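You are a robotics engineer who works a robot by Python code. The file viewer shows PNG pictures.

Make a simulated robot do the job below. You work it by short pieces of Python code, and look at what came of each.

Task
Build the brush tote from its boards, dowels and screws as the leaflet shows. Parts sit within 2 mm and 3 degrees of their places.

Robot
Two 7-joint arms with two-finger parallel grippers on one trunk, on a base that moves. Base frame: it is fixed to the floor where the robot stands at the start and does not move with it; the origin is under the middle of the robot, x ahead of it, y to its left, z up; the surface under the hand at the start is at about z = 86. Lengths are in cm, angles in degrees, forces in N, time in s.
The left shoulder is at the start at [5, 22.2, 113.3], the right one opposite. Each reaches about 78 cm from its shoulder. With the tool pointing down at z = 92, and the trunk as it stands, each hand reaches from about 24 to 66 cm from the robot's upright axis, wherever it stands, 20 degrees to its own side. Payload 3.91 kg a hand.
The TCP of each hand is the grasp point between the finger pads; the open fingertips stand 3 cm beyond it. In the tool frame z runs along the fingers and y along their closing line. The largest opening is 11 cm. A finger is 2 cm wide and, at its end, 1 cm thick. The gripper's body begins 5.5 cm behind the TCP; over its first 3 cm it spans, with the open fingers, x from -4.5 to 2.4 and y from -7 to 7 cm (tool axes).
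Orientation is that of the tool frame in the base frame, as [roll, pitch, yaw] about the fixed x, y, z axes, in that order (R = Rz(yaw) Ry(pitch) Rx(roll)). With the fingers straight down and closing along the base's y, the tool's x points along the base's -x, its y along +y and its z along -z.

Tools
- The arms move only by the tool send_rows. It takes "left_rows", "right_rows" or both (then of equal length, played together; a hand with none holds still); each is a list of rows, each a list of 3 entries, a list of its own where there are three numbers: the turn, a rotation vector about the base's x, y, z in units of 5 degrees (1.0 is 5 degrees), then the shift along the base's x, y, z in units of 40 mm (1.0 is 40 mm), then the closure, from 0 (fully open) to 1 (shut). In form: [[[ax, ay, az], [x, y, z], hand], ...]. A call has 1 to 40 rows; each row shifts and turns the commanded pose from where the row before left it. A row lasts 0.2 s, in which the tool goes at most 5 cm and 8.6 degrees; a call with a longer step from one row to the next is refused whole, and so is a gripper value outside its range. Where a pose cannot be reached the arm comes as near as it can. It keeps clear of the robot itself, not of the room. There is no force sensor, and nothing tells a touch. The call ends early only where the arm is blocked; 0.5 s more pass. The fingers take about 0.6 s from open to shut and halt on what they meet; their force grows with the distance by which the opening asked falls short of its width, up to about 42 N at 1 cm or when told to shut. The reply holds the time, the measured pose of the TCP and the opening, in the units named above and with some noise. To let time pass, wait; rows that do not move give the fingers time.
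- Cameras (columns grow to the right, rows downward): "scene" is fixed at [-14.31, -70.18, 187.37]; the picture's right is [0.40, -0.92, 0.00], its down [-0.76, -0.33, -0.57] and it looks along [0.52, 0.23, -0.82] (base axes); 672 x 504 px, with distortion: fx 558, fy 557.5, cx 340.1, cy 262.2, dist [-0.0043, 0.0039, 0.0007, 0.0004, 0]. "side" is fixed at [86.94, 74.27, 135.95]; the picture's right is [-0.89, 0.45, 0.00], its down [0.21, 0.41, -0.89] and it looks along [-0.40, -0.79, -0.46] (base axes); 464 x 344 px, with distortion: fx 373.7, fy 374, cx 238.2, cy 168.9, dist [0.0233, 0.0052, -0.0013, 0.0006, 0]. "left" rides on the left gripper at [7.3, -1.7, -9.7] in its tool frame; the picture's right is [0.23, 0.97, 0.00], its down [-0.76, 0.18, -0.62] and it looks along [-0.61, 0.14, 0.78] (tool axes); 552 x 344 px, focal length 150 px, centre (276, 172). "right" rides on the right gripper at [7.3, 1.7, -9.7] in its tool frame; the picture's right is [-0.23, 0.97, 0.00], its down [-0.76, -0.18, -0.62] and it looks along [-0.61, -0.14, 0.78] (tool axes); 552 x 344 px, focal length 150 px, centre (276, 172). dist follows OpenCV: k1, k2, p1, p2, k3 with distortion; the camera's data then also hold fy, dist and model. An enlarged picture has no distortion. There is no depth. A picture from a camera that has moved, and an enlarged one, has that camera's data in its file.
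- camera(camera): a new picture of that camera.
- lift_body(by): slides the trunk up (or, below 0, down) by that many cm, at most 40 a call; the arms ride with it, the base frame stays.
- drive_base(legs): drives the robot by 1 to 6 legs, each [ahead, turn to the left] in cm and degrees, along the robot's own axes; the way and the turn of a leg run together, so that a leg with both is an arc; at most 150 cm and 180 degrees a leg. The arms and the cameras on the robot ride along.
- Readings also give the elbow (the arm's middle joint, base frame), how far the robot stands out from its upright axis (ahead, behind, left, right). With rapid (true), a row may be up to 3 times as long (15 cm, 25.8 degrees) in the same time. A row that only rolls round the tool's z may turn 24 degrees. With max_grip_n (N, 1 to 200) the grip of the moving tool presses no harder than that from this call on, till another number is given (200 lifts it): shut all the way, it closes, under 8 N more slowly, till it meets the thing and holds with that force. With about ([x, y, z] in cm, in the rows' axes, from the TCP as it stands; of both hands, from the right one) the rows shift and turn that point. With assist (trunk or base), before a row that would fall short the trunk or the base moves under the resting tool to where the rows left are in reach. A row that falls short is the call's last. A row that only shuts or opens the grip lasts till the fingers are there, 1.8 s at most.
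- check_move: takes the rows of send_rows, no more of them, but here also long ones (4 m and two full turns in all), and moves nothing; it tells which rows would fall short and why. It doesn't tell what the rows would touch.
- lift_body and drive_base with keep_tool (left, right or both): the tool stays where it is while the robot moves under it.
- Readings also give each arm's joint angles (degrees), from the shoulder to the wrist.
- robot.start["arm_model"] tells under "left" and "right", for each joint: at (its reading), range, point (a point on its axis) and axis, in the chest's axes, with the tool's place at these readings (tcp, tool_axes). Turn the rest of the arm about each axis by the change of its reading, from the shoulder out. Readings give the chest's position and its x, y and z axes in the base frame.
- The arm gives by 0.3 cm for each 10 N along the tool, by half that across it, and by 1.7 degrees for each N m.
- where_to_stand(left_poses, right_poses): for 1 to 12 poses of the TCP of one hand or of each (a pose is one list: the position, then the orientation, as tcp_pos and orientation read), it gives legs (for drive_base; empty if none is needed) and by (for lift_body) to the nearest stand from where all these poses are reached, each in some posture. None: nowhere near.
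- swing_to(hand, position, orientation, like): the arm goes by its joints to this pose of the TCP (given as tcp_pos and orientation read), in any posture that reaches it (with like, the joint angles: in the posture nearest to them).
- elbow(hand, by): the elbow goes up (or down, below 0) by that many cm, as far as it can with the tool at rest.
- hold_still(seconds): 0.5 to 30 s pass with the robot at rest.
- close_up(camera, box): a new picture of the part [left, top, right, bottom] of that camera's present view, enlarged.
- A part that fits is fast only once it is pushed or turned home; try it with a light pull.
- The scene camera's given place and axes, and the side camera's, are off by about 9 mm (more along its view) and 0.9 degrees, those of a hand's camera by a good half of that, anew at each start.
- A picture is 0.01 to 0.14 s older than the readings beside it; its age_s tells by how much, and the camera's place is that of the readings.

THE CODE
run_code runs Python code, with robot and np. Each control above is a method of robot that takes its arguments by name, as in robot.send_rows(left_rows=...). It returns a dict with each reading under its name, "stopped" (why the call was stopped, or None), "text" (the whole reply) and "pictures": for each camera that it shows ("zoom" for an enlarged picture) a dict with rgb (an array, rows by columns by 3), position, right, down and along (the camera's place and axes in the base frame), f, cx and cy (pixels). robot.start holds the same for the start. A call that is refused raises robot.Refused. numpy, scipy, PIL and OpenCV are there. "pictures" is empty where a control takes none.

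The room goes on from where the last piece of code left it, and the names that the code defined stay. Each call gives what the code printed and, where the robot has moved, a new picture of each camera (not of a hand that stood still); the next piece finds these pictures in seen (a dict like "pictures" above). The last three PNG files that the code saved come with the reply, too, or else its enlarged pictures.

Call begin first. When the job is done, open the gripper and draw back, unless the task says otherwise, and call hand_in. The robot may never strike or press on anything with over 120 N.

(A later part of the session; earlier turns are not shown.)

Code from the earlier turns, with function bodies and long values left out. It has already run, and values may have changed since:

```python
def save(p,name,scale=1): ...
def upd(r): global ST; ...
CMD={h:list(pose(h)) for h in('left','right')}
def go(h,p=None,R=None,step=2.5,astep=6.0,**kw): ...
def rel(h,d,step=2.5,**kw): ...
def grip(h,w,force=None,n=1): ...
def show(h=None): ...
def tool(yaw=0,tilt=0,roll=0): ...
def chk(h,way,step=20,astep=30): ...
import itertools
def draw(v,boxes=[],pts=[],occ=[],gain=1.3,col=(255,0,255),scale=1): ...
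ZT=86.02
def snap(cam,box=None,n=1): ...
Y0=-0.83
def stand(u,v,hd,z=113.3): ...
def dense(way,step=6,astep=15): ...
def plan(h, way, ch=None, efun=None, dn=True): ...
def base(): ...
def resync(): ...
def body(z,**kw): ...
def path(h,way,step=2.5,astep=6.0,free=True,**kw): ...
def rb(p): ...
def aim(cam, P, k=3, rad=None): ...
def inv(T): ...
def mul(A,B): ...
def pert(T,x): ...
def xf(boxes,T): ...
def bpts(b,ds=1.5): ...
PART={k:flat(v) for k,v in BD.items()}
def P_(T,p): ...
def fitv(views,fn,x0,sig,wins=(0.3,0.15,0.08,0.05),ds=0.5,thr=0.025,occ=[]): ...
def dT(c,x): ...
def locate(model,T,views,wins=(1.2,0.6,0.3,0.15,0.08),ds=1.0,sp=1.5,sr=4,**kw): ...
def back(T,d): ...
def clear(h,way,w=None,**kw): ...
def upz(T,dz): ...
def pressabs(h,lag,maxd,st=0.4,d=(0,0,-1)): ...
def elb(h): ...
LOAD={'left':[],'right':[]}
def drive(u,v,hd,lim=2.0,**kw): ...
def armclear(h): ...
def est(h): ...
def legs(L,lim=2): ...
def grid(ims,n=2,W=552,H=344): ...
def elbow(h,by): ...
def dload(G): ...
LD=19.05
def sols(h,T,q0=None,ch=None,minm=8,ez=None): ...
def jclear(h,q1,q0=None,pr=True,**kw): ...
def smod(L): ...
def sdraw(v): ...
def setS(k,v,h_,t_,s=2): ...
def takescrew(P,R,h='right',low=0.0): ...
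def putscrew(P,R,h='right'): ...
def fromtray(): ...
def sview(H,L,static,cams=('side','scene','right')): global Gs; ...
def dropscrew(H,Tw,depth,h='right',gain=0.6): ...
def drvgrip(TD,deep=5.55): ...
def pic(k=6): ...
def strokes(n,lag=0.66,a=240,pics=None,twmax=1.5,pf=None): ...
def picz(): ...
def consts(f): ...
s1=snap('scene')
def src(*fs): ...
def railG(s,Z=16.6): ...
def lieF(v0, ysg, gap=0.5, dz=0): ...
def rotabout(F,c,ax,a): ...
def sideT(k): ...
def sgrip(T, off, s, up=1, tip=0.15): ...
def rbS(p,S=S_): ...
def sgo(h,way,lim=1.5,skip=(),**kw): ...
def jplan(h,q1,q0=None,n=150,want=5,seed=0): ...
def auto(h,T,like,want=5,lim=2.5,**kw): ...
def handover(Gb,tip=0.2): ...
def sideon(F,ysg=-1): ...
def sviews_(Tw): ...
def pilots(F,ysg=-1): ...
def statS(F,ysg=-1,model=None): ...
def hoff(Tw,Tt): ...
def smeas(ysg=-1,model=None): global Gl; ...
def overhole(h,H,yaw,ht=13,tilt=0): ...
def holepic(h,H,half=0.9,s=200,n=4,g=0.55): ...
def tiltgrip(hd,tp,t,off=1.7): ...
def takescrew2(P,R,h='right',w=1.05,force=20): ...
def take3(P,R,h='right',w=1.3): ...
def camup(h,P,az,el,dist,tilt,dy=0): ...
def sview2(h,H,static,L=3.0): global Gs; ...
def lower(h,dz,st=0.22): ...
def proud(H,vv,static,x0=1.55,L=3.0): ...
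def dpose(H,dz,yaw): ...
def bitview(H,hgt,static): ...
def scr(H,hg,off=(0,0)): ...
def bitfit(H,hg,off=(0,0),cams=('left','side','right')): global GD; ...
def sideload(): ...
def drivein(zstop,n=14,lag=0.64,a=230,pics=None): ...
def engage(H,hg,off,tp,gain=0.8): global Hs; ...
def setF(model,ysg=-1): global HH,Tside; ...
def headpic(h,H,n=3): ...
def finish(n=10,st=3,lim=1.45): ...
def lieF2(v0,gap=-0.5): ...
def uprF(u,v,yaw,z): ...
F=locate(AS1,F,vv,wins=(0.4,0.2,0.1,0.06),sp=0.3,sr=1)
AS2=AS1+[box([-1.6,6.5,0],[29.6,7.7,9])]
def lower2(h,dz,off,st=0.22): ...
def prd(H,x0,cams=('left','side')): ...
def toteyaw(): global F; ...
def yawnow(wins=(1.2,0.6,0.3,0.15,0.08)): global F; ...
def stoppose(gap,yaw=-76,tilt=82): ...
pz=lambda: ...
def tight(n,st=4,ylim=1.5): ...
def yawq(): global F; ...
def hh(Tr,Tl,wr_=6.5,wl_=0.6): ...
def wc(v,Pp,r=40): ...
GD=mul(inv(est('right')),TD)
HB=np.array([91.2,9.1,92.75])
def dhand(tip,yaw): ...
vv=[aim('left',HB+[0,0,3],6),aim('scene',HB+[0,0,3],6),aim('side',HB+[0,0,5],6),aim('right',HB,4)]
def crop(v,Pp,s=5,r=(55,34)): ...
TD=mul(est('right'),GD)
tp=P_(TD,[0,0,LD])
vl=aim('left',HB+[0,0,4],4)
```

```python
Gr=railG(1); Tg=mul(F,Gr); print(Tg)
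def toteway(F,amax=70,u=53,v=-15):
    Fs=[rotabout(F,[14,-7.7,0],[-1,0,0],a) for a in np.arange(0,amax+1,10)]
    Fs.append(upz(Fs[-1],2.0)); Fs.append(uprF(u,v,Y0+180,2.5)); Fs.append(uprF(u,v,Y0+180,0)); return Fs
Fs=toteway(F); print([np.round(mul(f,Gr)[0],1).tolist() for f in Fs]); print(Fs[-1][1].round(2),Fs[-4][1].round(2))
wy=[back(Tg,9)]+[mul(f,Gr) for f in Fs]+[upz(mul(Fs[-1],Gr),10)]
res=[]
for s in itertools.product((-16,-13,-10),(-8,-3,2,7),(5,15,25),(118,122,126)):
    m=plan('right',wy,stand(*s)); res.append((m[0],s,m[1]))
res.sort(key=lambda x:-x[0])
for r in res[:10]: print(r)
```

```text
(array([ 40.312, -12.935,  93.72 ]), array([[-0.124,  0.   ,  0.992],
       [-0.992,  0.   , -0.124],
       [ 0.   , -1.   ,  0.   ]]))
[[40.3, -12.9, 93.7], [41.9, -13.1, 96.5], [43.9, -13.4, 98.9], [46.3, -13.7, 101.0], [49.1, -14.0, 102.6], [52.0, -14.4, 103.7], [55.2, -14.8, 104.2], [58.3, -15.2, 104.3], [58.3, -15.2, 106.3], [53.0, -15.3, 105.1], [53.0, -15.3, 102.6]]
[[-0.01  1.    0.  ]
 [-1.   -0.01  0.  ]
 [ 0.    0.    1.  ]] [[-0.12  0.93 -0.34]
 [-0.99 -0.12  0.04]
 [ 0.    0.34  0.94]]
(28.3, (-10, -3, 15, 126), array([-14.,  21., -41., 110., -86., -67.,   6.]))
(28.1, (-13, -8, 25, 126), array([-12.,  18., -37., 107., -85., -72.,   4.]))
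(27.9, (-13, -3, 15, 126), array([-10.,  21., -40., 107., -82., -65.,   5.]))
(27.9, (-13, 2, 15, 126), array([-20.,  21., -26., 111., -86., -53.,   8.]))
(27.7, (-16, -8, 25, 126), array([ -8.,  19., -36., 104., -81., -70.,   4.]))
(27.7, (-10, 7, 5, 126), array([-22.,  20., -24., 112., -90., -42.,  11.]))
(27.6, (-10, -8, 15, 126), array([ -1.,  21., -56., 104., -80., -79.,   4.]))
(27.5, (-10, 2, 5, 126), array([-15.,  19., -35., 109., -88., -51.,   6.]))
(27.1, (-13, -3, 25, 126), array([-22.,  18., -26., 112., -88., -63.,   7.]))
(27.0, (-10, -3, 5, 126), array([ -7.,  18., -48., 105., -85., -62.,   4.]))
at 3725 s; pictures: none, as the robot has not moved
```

```python
grip('left',2,n=1)
Tp=(rb([34,30,125]),tool(base()[2],6,180))
auto('left',Tp,[120,69,-79,115,-67,115,52]); 
drive(-13,-3,15); body(124); show('right'); show('left')
```

```text
plan [[149.0, 66.0, -114.0, 112.0, -62.0, 105.0, 45.0]] clear 13.1 margin 10
to [ 149.   66. -114.  112.  -62.  105.   45.] margin 10 clear 13.1
left [  0.74  33.79 125.09] err [-0.02 -0.    0.05] [-0.1  0.  -0.1] w 2.04 q [ 151   66 -116  112  -61  105   45]
base [-12.8  -3.7  15.5] ([[0.0, -79.0], [-22.0, 0.0], [0.0, 36.0]], np.float64(16.9), 'base')
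chest [-12.72   -3.517 123.74 ] [45.9, 29.3, 55.5, 54.2]
right [ 34.2  -20.3  124.14] err [0. 0. 0.] [0. 0. 0.] w 5.21 q [125  63 -95 114 -83 100  67]
left [ 12.15  34.9  127.25] err [0. 0. 0.] [0. 0. 0.] w 2.04 q [ 151   66 -116  112  -61  105   45]
at 3747 s; pictures: scene, right, left, side
```

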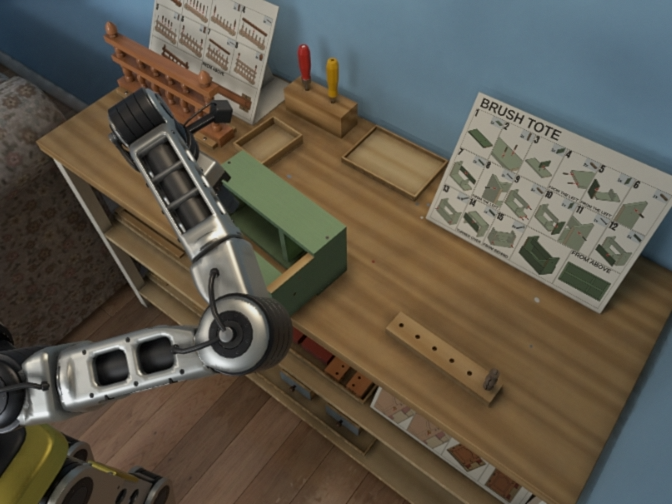

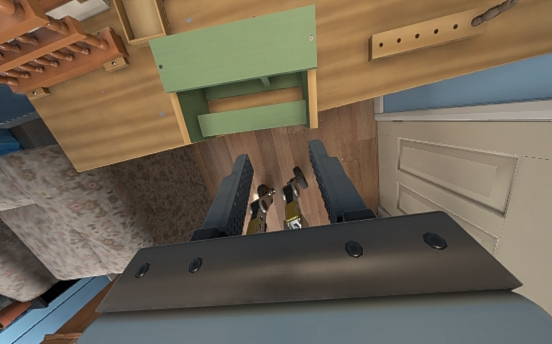

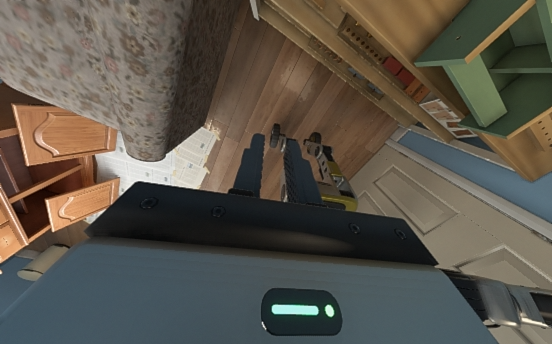

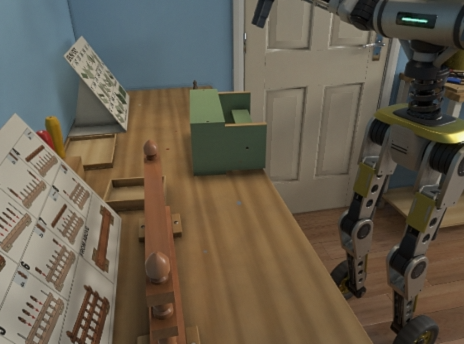

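```python
grip('right',4.5,n=1)
Tpre=back(Tg,9); T1=(Tpre[0]+[-1,-2,10],Tpre[1])
auto('right',T1,[35,55,-75,125,-35,-92,10],lim=3)
print(chk('right',[Tpre,Tg]),clear('right',[CMD['right'],Tpre]))
```

```text
plan [[27.0, 46.0, -77.0, 133.0, -55.0, -103.0, -2.0]] clear 1.1 margin 11
Traceback (most recent call last):
  File "code444", line 3, in <module>
    auto('right',T1,[35,55,-75,125,-35,-92,10],lim=3)
    ~~~~^^^^^^^^^^^^^^^^^^^^^^^^^^^^^^^^^^^^^^^^^^^^^
  File "code278", line 20, in auto
    q1,m=sols(h,T,like); Q,c=jplan(h,q1,want=want,**kw); print('plan',[q.round().tolist() for q in Q],'clear',c,'margin',round(m)); assert c>lim
                                                                                                                                           ^^^^^
AssertionError
at 3747 s; pictures: scene, right, side
```

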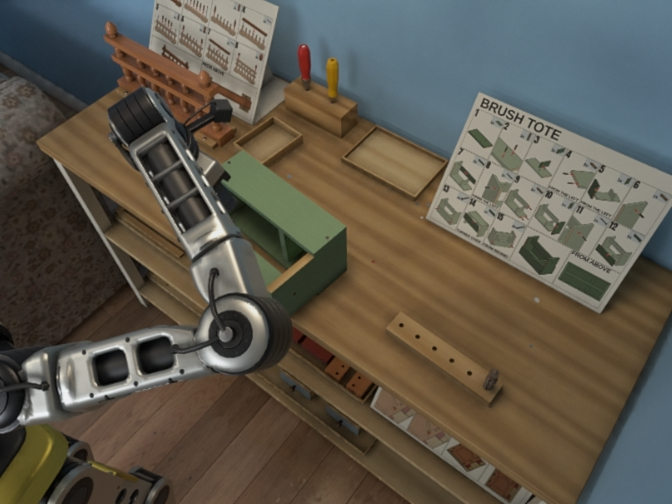

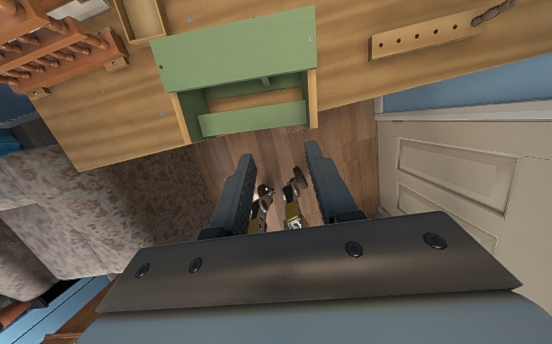

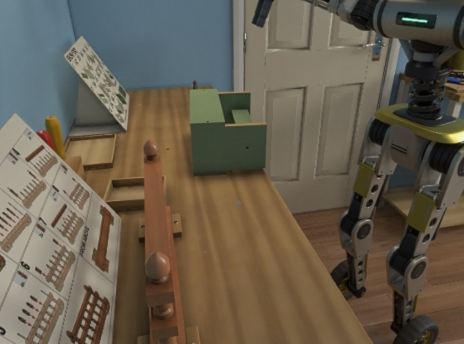

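```python
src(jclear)
for off_ in ([-1,-2,10],[0,-2,16],[4,-4,20],[2,0,14]):
    T1=(Tpre[0]+off_,Tpre[1]); q1,m=sols('right',T1,[35,55,-75,125,-35,-92,10])
    print(off_,q1.round(),round(m),clear('right',[T1],lim=5),jclear('right',q1))
```

```text
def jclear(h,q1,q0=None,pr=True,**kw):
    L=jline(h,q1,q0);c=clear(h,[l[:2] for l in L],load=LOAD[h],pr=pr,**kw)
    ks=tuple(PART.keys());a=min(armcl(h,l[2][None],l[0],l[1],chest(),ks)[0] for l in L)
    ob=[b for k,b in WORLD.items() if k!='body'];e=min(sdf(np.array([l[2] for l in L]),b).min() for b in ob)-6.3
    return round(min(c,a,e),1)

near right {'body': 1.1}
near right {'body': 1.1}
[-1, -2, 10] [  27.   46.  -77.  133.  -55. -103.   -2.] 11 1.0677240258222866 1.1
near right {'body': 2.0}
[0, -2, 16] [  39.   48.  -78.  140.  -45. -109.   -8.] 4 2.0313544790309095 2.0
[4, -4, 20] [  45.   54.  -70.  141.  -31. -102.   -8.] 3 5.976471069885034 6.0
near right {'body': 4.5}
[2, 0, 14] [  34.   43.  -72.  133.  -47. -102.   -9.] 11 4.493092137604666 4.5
at 3747 s; pictures: none, as the robot has not moved
```

```python
legs([[-3.5,0]])
print(plan('right',wy))
T1=(Tpre[0]+[0,0,13],Tpre[1])
auto('right',T1,[30,42,-72,130,-47,-100,-5],lim=3)
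print(chk('right',[Tpre,Tg]),clear('right',[CMD['right'],Tpre]))
```

```text
(np.float64(21.297013586700956), 'base')
base [-16.1  -4.4  15.3]
(-99, None, None)
plan [[34.0, 41.0, -71.0, 128.0, -46.0, -100.0, -7.0]] clear 5.9 margin 15
to [  34.   41.  -71.  128.  -46. -100.   -7.] margin 15 clear 5.9
right [ 31.34 -11.84 106.53] err [-0.03 -0.01 -0.11] [ 0.1 -0.1  0. ] w 4.48 q [  39   42  -78  128  -44 -103   -4]
every row is in reach 3.6022245409608296
at 3763 s; pictures: scene, right, left, side
```

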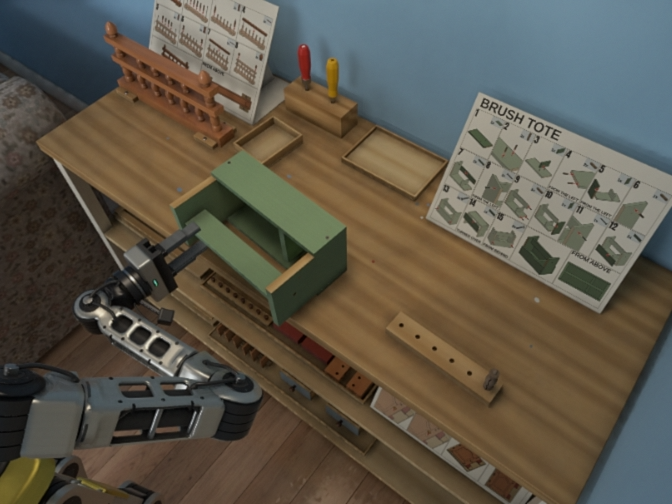

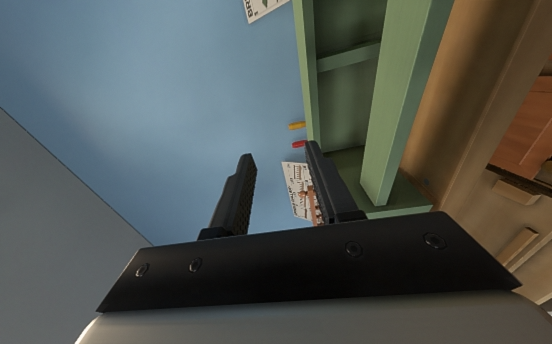

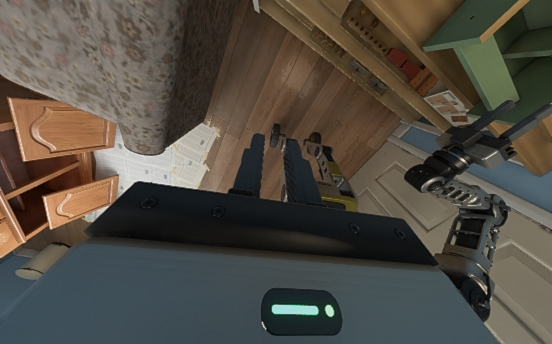

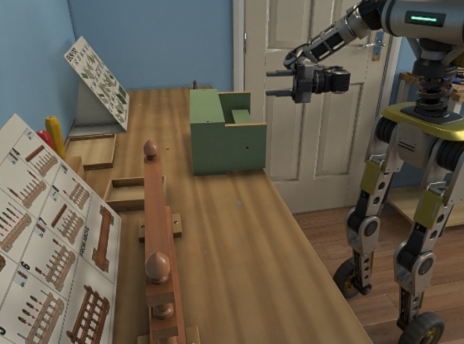

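```python
sgo('right',[(Tpre[0]+[-0.5,-1.5,0],Tpre[1])],lim=2.5)
legs([[4,0]]); show('right')
print(plan('right',[back(Tg,5)]+wy[1:])); print(chk('right',[back(Tg,5)]+wy[1:]))
vv=[aim('scene',P_(F,[14,0,10]),3),aim('side',P_(F,[14,0,10]),3),snap('right')]
F=locate(AS2,F,vv,wins=(0.6,0.3,0.15,0.08)); setF(AS2,1)
save(grid([draw(v,PART['base'],gain=1.3) for v in vv]),'t.png')
```

```text
right [ 30.89 -13.32  93.85] err [ 0.   -0.    0.09] [-0.1  0.   0.1] w 4.48 q [ 30  40 -84 109 -54 -96  15]
(np.float64(1.322635844335665), 'base')
Traceback (most recent call last):
  File "code447", line 2, in <module>
    legs([[4,0]]); show('right')
    ~~~~^^^^^^^^^
  File "code141", line 2, in legs
    s=sweep(L);print(s);assert s[0]>lim
                               ^^^^^^^^
AssertionError
at 3765 s; pictures: scene, right, side
```

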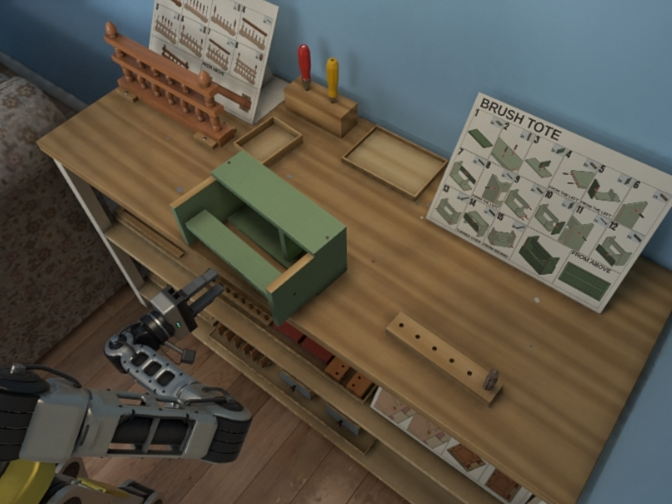

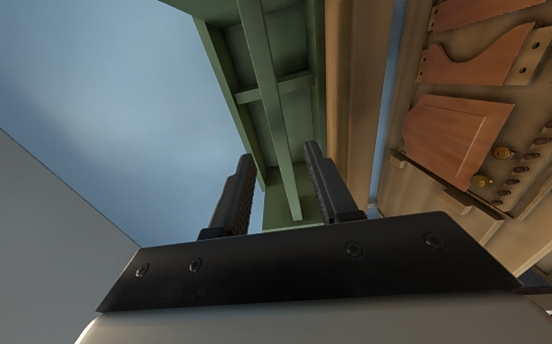

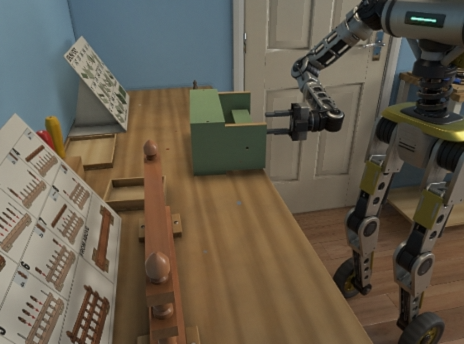

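```python
sgo('right',[back(Tg,7)],lim=1.2)
r=upd(robot.drive_base(legs=[[4.0,0.0]],keep_tool='right')); resync(); print(r['stopped'],base()); show('right')
print(plan('right',[back(Tg,5)]+wy[1:])); print(chk('right',[back(Tg,5)]+wy[1:]))
vv=[aim('scene',P_(F,[14,0,10]),3),aim('side',P_(F,[14,0,10]),3),snap('right')]
F=locate(AS2,F,vv,wins=(0.6,0.3,0.15,0.08)); setF(AS2,1)
save(grid([draw(v,PART['base'],gain=1.3) for v in vv]),'t.png')
```

```text
right [ 33.46 -12.08  93.69] err [ 0.07 -0.02 -0.02] [-0.1  0.1  0. ] w 4.48 q [ 32  38 -83 104 -51 -94  16]
None (np.float64(-12.335457265971186), np.float64(-3.7282561660109574), np.float64(15.2))
right [ 33.42 -12.22  93.73] err [0. 0. 0.] [0. 0. 0.] w 4.48 q [ 28  40 -85 110 -55 -98  15]
(26.0, array([ -8.,  19., -33., 108., -78., -59.,  -1.]), array([ -2., -32.,  95.]))
every row is in reach
 fit [-0.022 -0.    -0.029] n 669 med 0.03 sd [0.01 0.01 0.03]
at 3768 s; pictures: scene, right, left, side, t.png
```

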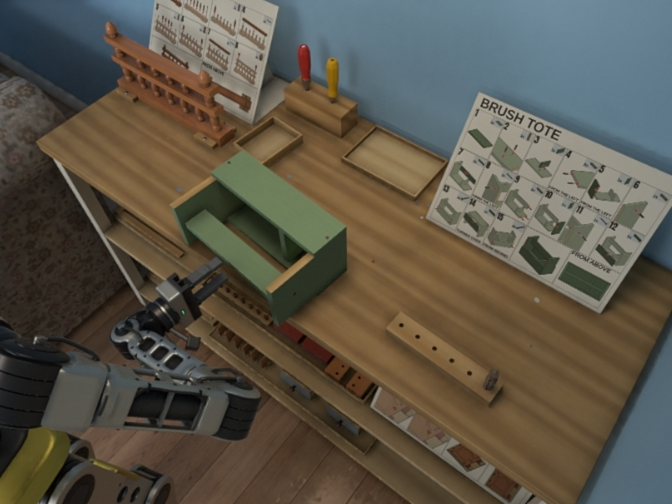

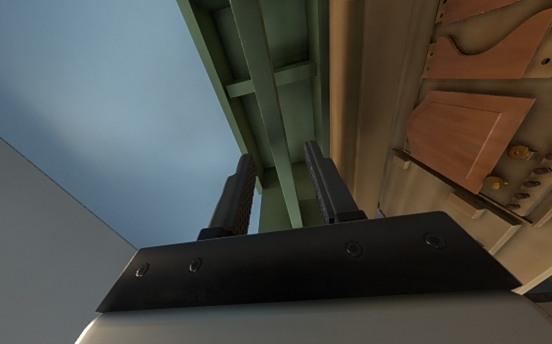

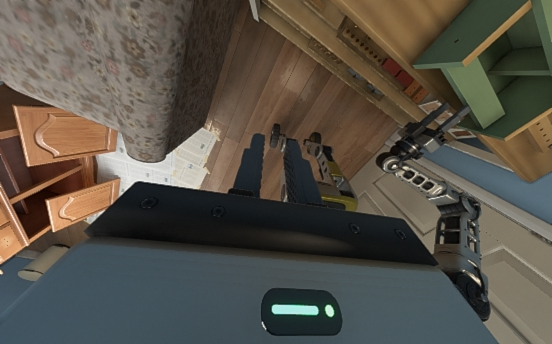

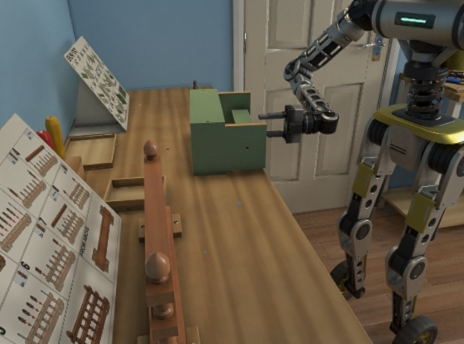

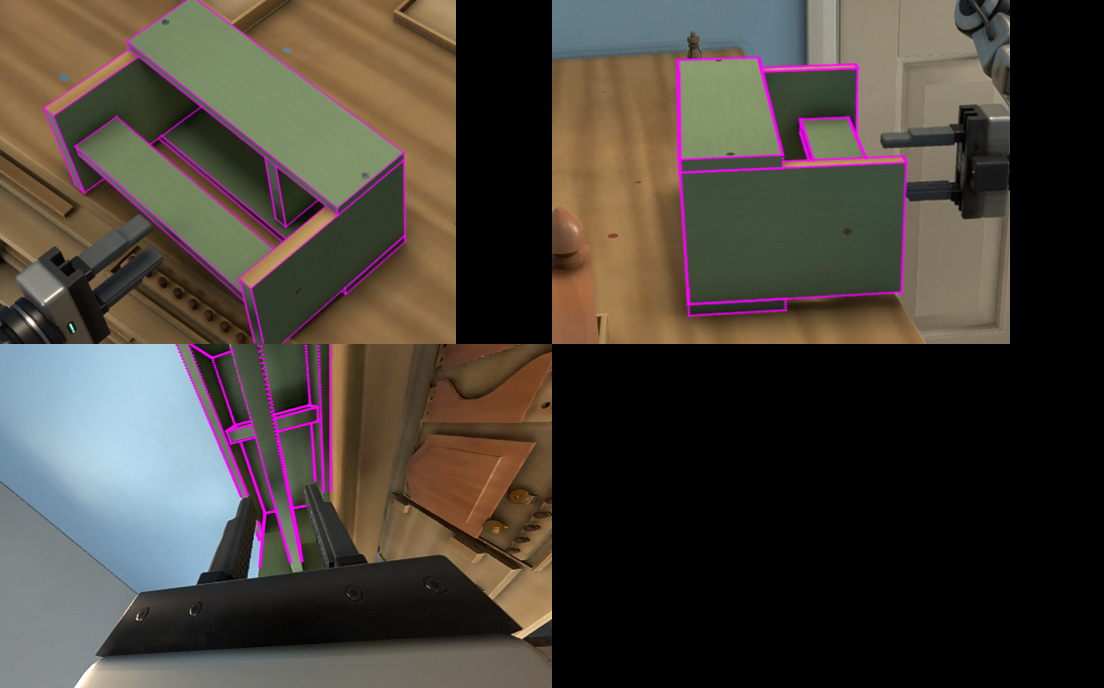

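```python
Tg=mul(F,Gr)
print(clear('right',[CMD['right'],Tg],lim=3))
go('right',*back(Tg,3),step=1.5); go('right',*Tg,step=1.0); show('right')
grip('right',2.4,n=2); grip('right',0,force=200,n=4); show('right')
```

```text
near right {'base': 1.4}
1.4337979940070757
right [ 40.46 -12.84  93.66] err [ 0.12  0.07 -0.04] [-0.1  0.1  0. ] w 4.48 q [ 33  40 -80 102 -49 -88  17]
right [ 40.28 -12.91  93.73] err [-0.06 -0.    0.03] [-0.1 -0.   0. ] w 1.58 q [ 33  40 -80 102 -50 -88  18]
at 3772 s; pictures: scene, right, side
```

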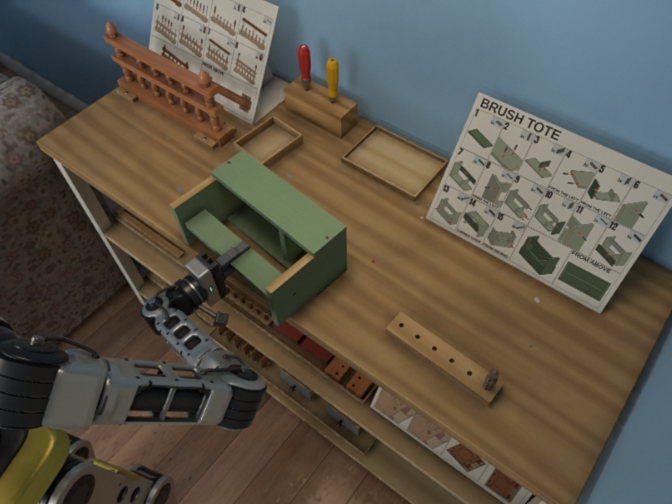

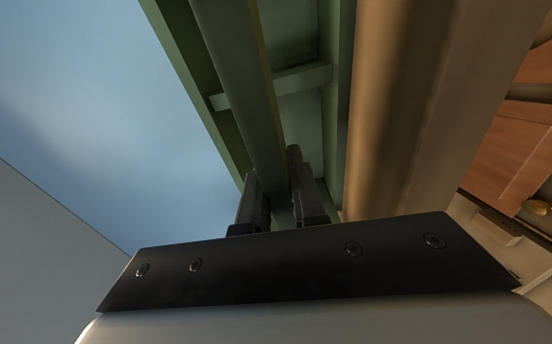

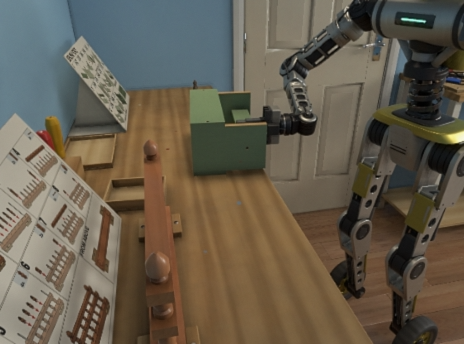

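```python
F0=F; Fs=toteway(F0,u=54,v=-15)
PART.pop('base',None); LOAD['right']=xf(AS2,inv(Gr))
print(clear('right',[mul(f,Gr) for f in Fs],load=LOAD['right'],skip=('table','under'),lim=5))
path('right',[mul(rotabout(F0,[14,-7.7,0],[-1,0,0],a),Gr) for a in range(5,41,5)],step=1.0,astep=3,free=False); show('right')
Fn=mul(est('right'),inv(Gr))
save(grid([draw(aim('side',P_(Fn,[14,0,10]),2.4),xf(AS2,Fn),gain=1.3),draw(aim('scene',P_(Fn,[14,0,10]),2.6),xf(AS2,Fn),gain=1.3)]),'t.png')
```

```text
near right {'sbox': 3.0}
3.0162580462529114
right [ 49.12 -13.98 102.53] err [ 0.07  0.05 -0.06] [0.  0.1 0.2] w 1.58 q [ 54  45 -60 104  19 -83 -17]
at 3775 s; pictures: scene, right, side, t.png
```

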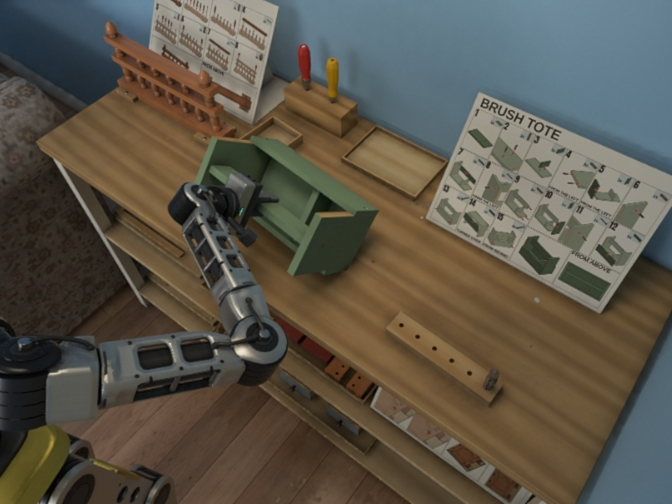

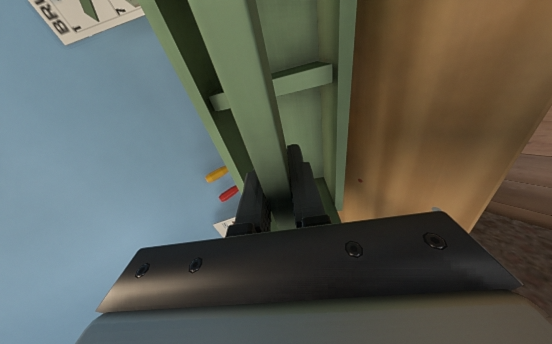

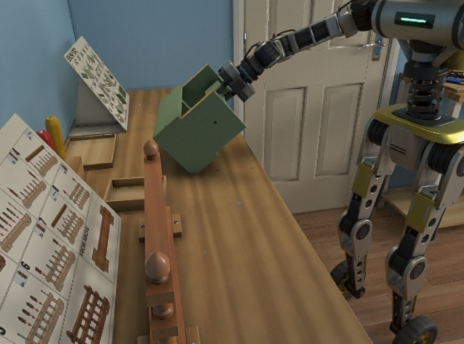

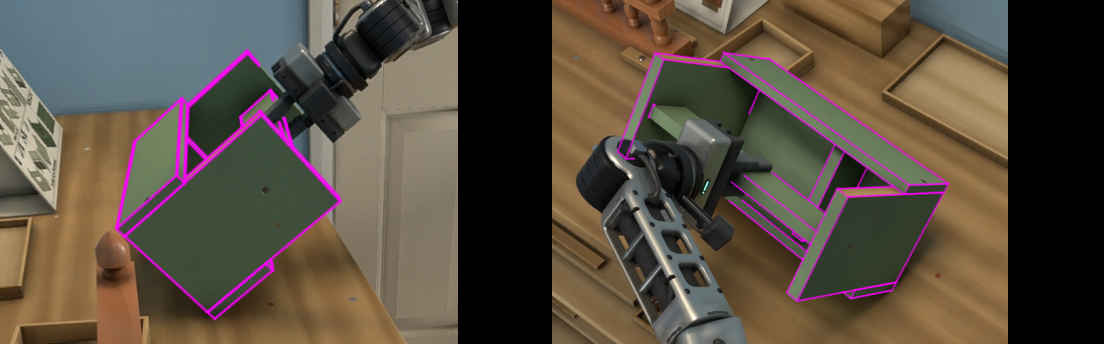

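```python
Fa=rotabout(F0,[14,-7.7,0],[-1,0,0],65); Fu=uprF(55,-15.5,Y0+180,2.5)
w2=[mul(upz(Fa,2.0),Gr),mul(Fu,Gr)]
PA=np.vstack([bpts(b) for b in AS2])
print([round(float((PA@mul(T,inv(Gr))[1].T+mul(T,inv(Gr))[0])[:,2].min()-ZT),1) for T in dense(w2,1,4)])
print(chk('right',[mul(Fa,Gr)]+w2+[upz(w2[1],-2.5),upz(w2[1],6)]))
path('right',[mul(rotabout(F0,[14,-7.7,0],[-1,0,0],a),Gr) for a in range(45,66,5)],step=1.0,astep=3,free=False); show('right')
path('right',w2[:1],step=0.6,free=False); show('right')
path('right',w2[1:],step=0.8,astep=2.5,free=False); show('right')
Fn=mul(est('right'),inv(Gr))
save(grid([draw(aim('side',P_(Fn,[14,0,10]),2.4),xf(AS2,Fn),gain=1.3),draw(aim('scene',P_(Fn,[14,0,10]),2.6),xf(AS2,Fn),gain=1.3)]),'t.png')
```

```text
[2.0, 1.8, 1.7, 1.7, 1.8, 1.9, 2.2, 2.5]
every row is in reach
right [ 56.73 -14.89 104.21] err [ 0.    0.11 -0.11] [0.  0.4 0.3] w 1.58 q [ 69  32 -54  65  45 -86 -44]
right [ 56.81 -14.99 106.09] err [ 0.09  0.01 -0.23] [ 0.2  0.5 -0. ] w 1.58 q [ 71  32 -53  66  46 -89 -45]
right [ 55.06 -15.84 105.01] err [ 0.07  0.01 -0.11] [-0.1 -0.2  0. ] w 1.58 q [  80   22  -53   36   56 -100  -66]
at 3783 s; pictures: scene, right, side, t.png
```

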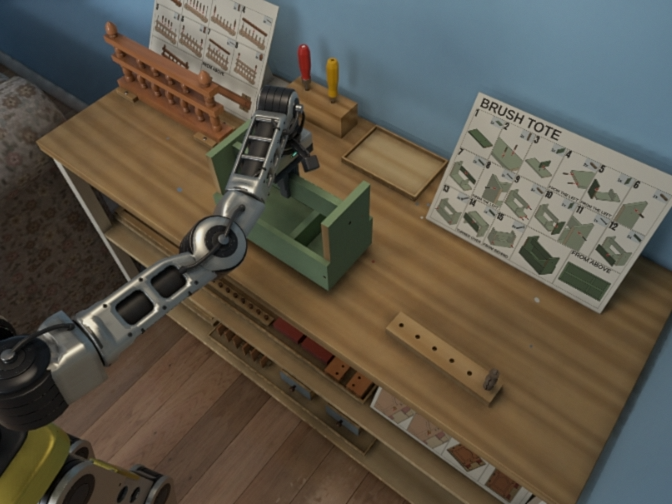

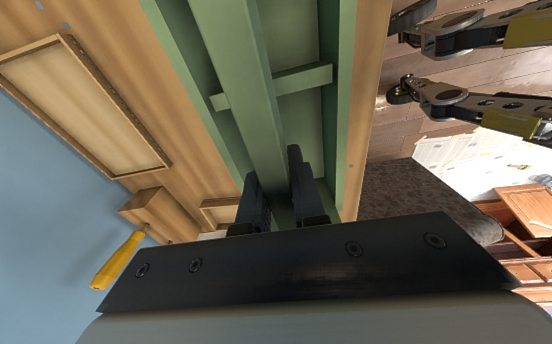

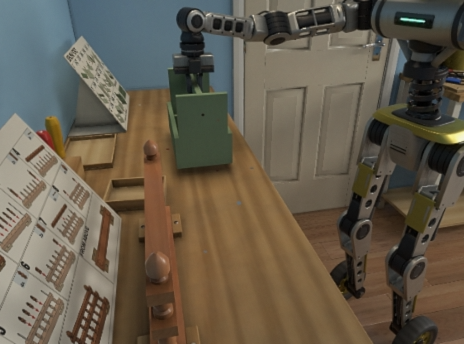

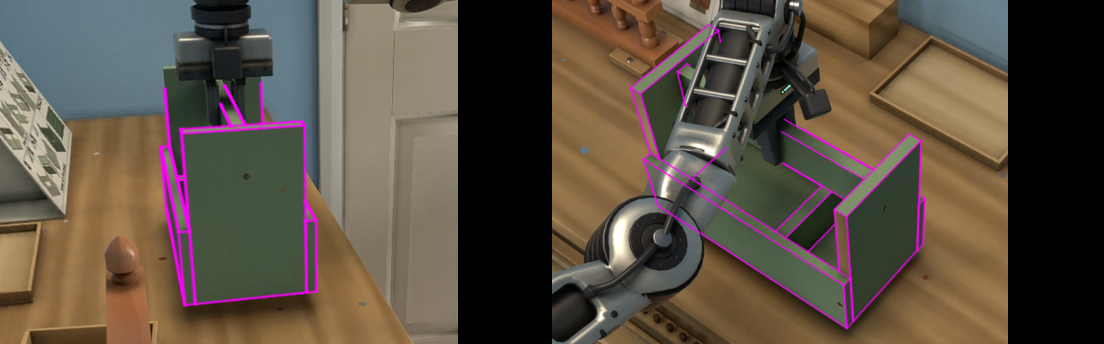

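```python
go('right',*mul(uprF(53.5,-15.5,Y0+180,0.6),Gr),step=0.6,free=False); show('right')
pressabs('right',0.08,1.2,st=0.15); show('right')
grip('right',1.75,n=3); grip('right',2.4,n=2); grip('right',4.5,n=2); show('right')
F=mul(est('right'),inv(Gr)); F=uprF(*P_(F,[14,0,0])[:2],Y0+180,0); LOAD['right']=[]
vv=[aim('scene',P_(F,[14,0,10]),2.6),aim('side',P_(F,[14,0,10]),2.4)]
F=locate(AS2,F,vv,wins=(0.6,0.3,0.15,0.08)); PART['base']=xf(AS2,F)
print(chk('right',[upz(CMD['right'],10)]))
save(grid([draw(v,PART['base'],gain=1.3) for v in vv]),'t.png')
```

```text
right [ 53.51 -15.69 103.11] err [ 0.02  0.16 -0.11] [-0.1 -0.2  0. ] w 1.58 q [  74   25  -52   46   57 -101  -62]
 (adv,lag) 0.21,-0.17 0.43,-0.24 0.31,0.03 0.36,0.13
right [ 53.37 -15.83 102.75] err [-0.12  0.02  0.13] [ 0.1 -0.2 -0.1] w 1.58 q [  74   25  -52   45   57 -100  -62]
right [ 53.37 -15.79 102.44] err [-0.12  0.06 -0.18] [ 0.1 -0.2  0. ] w 4.49 q [  74   25  -52   44   57 -100  -62]
 fit [ 0.102 -0.016 -0.088] n 437 med 0.023 sd [0.01 0.01 0.03]
every row is in reach
at 3789 s; pictures: scene, right, side, t.png
```

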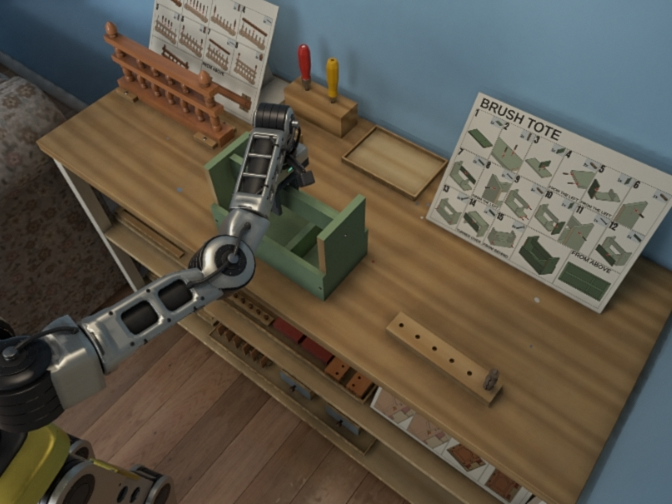

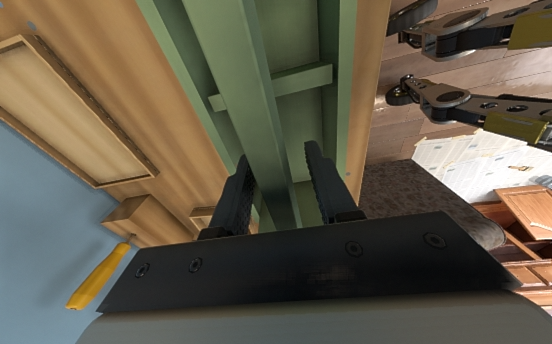

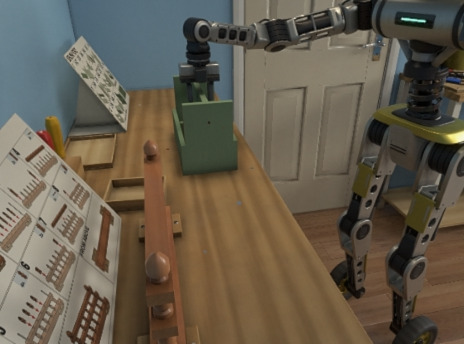

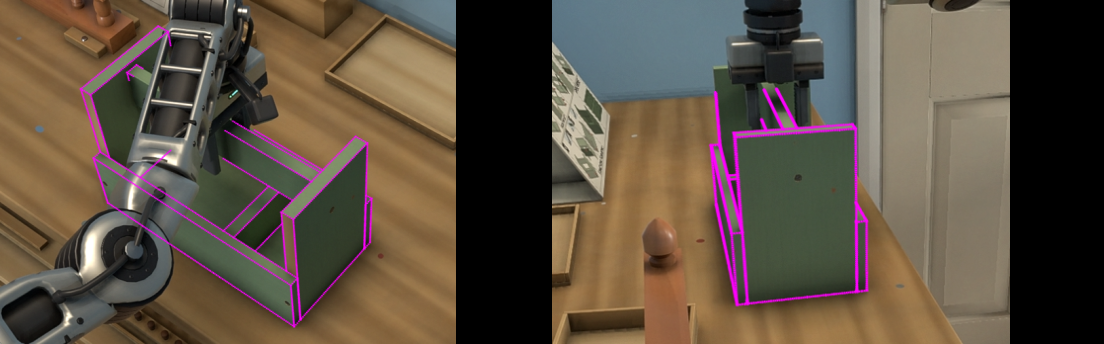

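```python
go('right',*upz(CMD['right'],9.5),step=1.5); show('right')
VF=[snap('right'),aim('right',P_(F,[19,0,6]),2),aim('right',P_(F,[28,0,12]),2)]
T2=(np.array([42,-14,118.]),tool(-10,40,180))
print(chk('right',[(CMD['right'][0]+[-5,0,5],tool(-70,15,180)),T2]))
save(grid([draw(v,PART['base'],gain=1.4) for v in VF]),'t.png'); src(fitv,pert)
```

```text
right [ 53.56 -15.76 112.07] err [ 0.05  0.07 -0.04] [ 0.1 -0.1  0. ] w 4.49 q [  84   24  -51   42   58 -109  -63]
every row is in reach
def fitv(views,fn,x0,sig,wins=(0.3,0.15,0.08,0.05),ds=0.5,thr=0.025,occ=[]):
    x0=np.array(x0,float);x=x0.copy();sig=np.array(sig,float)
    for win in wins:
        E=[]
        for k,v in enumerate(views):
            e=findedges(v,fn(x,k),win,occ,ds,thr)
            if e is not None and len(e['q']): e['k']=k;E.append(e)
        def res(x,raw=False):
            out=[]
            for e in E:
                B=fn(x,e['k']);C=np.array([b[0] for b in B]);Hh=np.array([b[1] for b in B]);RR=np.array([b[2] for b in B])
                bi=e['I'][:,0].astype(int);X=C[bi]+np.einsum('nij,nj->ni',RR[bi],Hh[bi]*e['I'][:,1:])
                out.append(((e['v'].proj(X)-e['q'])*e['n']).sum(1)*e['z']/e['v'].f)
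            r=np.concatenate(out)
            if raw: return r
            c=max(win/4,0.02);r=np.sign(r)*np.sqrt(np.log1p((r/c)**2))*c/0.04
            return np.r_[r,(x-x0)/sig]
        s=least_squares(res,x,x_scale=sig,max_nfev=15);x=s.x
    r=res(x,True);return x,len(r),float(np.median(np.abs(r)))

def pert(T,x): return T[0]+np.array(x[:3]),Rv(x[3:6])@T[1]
at 3791 s; pictures: scene, right, side, t.png
```

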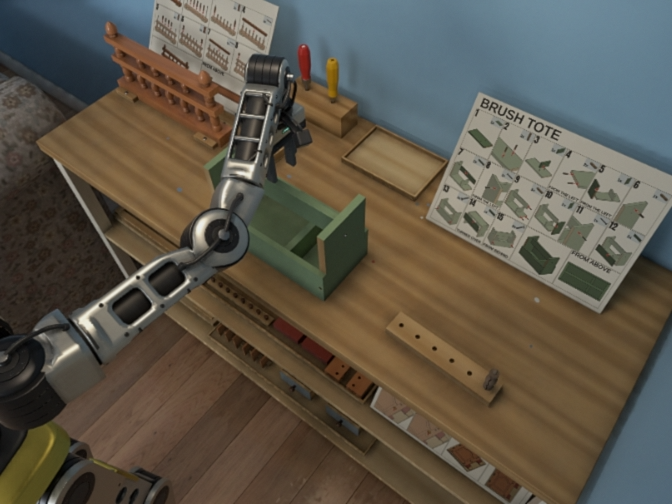

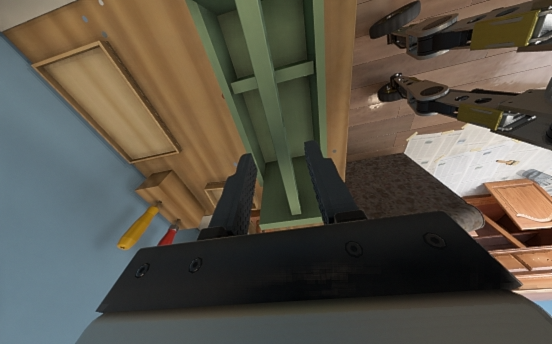

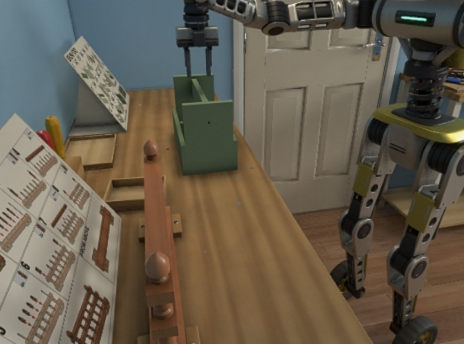

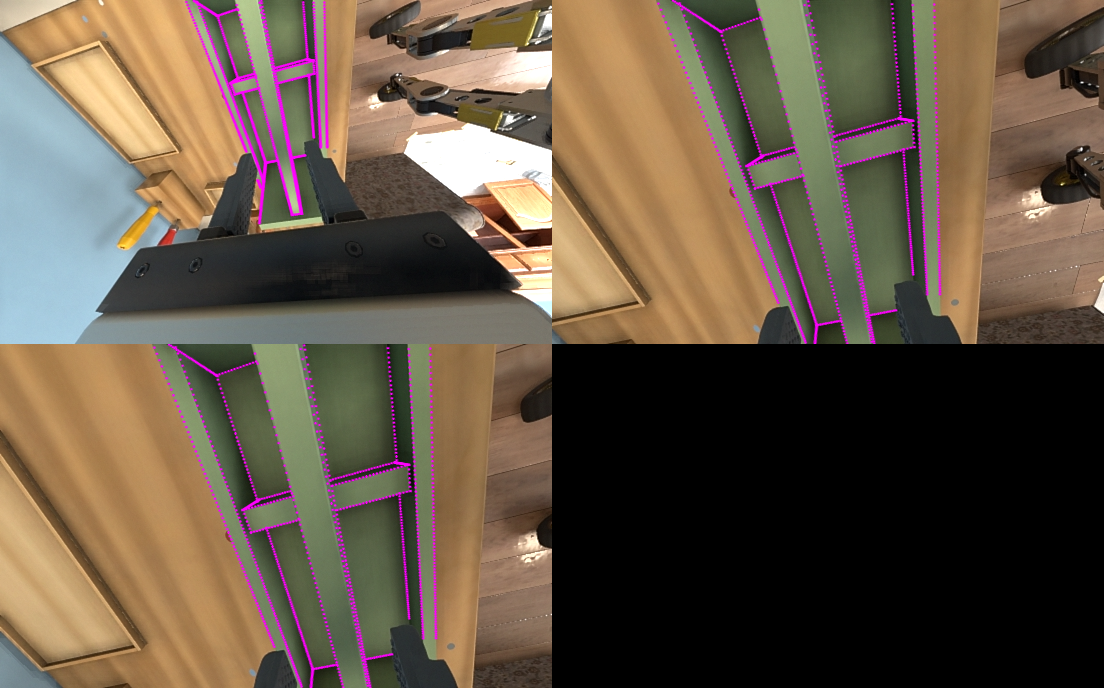

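```python
sgo('right',[(CMD['right'][0]+[-5,0,5],tool(-70,15,180)),(np.array([36,-16,114.]),tool(-5,45,180))],lim=3)
VF2=[VF[1],aim('right',P_(F,[14,0,9]),1.7),aim('right',P_(F,[4,0,9]),3),aim('right',P_(F,[24,0,9]),3),aim('side',P_(F,[8,0,10]),3.2),aim('scene',P_(F,[14,0,9]),3)]
names=['base','divider','end A','rail','end B','side 1','side 2']
cams=[0,1,1,1,2,3]
def fn(x,k):
    B=[]
    for i,b in enumerate(AS2):
        B+=[b] if i==0 else xf([b],dT(b[0],x[6*(i-1):6*i]))
    c=cams[k]; return xf(xf(B,F),dT(P_(F,[14,0,8]),x[36+6*c:42+6*c]))
x,n,med=fitv(VF2,fn,np.zeros(36+24),([0.2]*3+[2]*3)*6+([0.3]*3+[0.5]*3)*4,wins=(0.3,0.2,0.12,0.08),ds=0.6)
print(n,med)
for i in range(1,7): print(names[i],'mm',(x[6*(i-1):6*i-3]*10).round(1),'deg',x[6*i-3:6*i].round(1))
save(grid([draw(v,fn(x,k),gain=1.4) for k,v in enumerate(VF2)]),'t.png')
```

```text
right [ 35.94 -15.98 114.04] err [-0.05  0.02  0.03] [ 0.1 -0.2  0.1] w 4.49 q [101  61 -94 136  52 -93 -87]
2419 0.010010492799223452
divider mm [ 0.   0.1 -0.7] deg [ 0.6  0.1 -0.1]
end A mm [ 0.1 -0.2  0.8] deg [-0.   0.   0.3]
rail mm [0.  0.4 0.1] deg [0.8 0.2 0.1]
end B mm [0.3 0.3 0.2] deg [-0.  -0.   0.1]
side 1 mm [0.6 0.  0.3] deg [-0.1  0.3  0.1]
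side 2 mm [ 0.2 -0.1  0.2] deg [-0.1  0.1  0.1]
at 3795 s; pictures: scene, right, side, t.png
```

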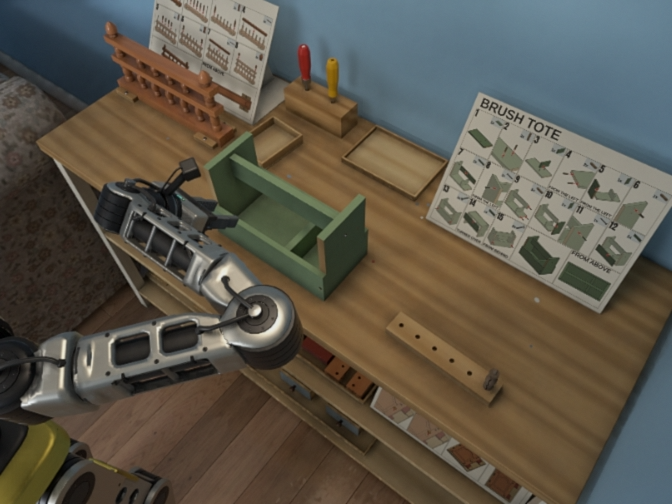

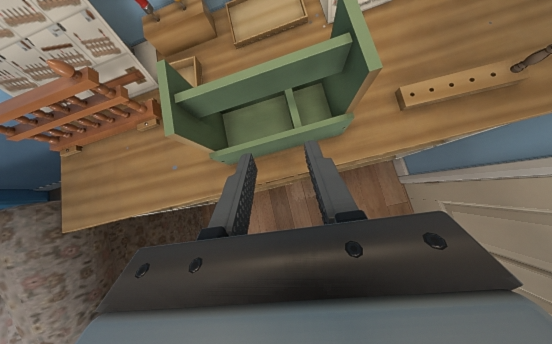

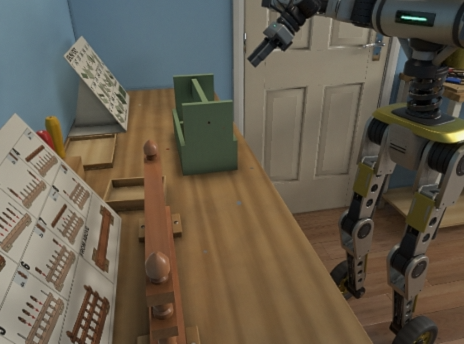

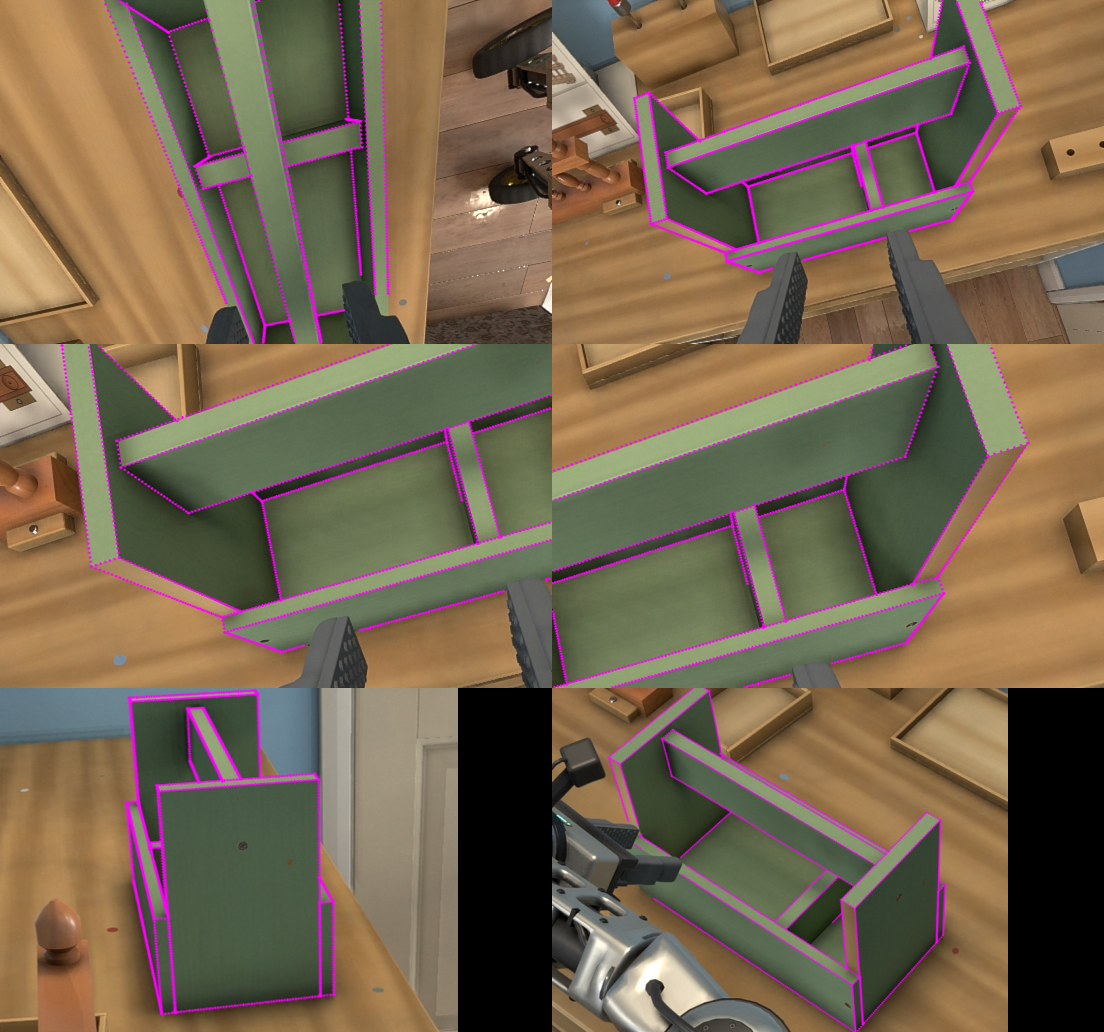

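```python
A0=P_(F,[-0.8,-7.7,4.5]); A1=P_(F,[28.8,-7.7,4.5])
ims=[headpic('right',A0),headpic('right',A1),headpic('scene',A0),headpic('scene',A1)]
save(grid(ims),'t.png')
sgo('right',[(np.array([27,-20,116.]),tool(0,35,180))],lim=2)
grip('right',11,n=3); grip('left',11,n=3)
legs([[-10,0]]); show('right'); show('left')
s0=robot.start['pictures']['scene']['rgb']; s1=snap('scene').rgb
save(np.hstack([s0,s1]),'u.png',1.2)
s0=robot.start['pictures']['side']['rgb']; s1=snap('side').rgb
save(np.hstack([s0,s1]),'a.png',1.4)
```

```text
Traceback (most recent call last):
  File "code455", line 4, in <module>
    sgo('right',[(np.array([27,-20,116.]),tool(0,35,180))],lim=2)
    ~~~^^^^^^^^^^^^^^^^^^^^^^^^^^^^^^^^^^^^^^^^^^^^^^^^^^^^^^^^^^
  File "code278", line 7, in sgo
    path(h,way,**kw); show(h)
    ~~~~^^^^^^^^^^^^
  File "code26", line 81, in path
    r=_path(h,way,step,astep,**kw)
  File "code22", line 6, in path
    if 'every row' not in t: raise RuntimeError(t)
                             ^^^^^^^^^^^^^^^^^^^^^
RuntimeError: right hand would fall short: row 2 (row 2: joint 4 at its end (1 is at the shoulder); short by 4.1 cm and 5.0 degrees; the last pose is in reach with the trunk moved by -5.0 cm; with assist the robot looks for a place from which the rows are in reach)
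at 3795 s; pictures: scene, side, t.png
```

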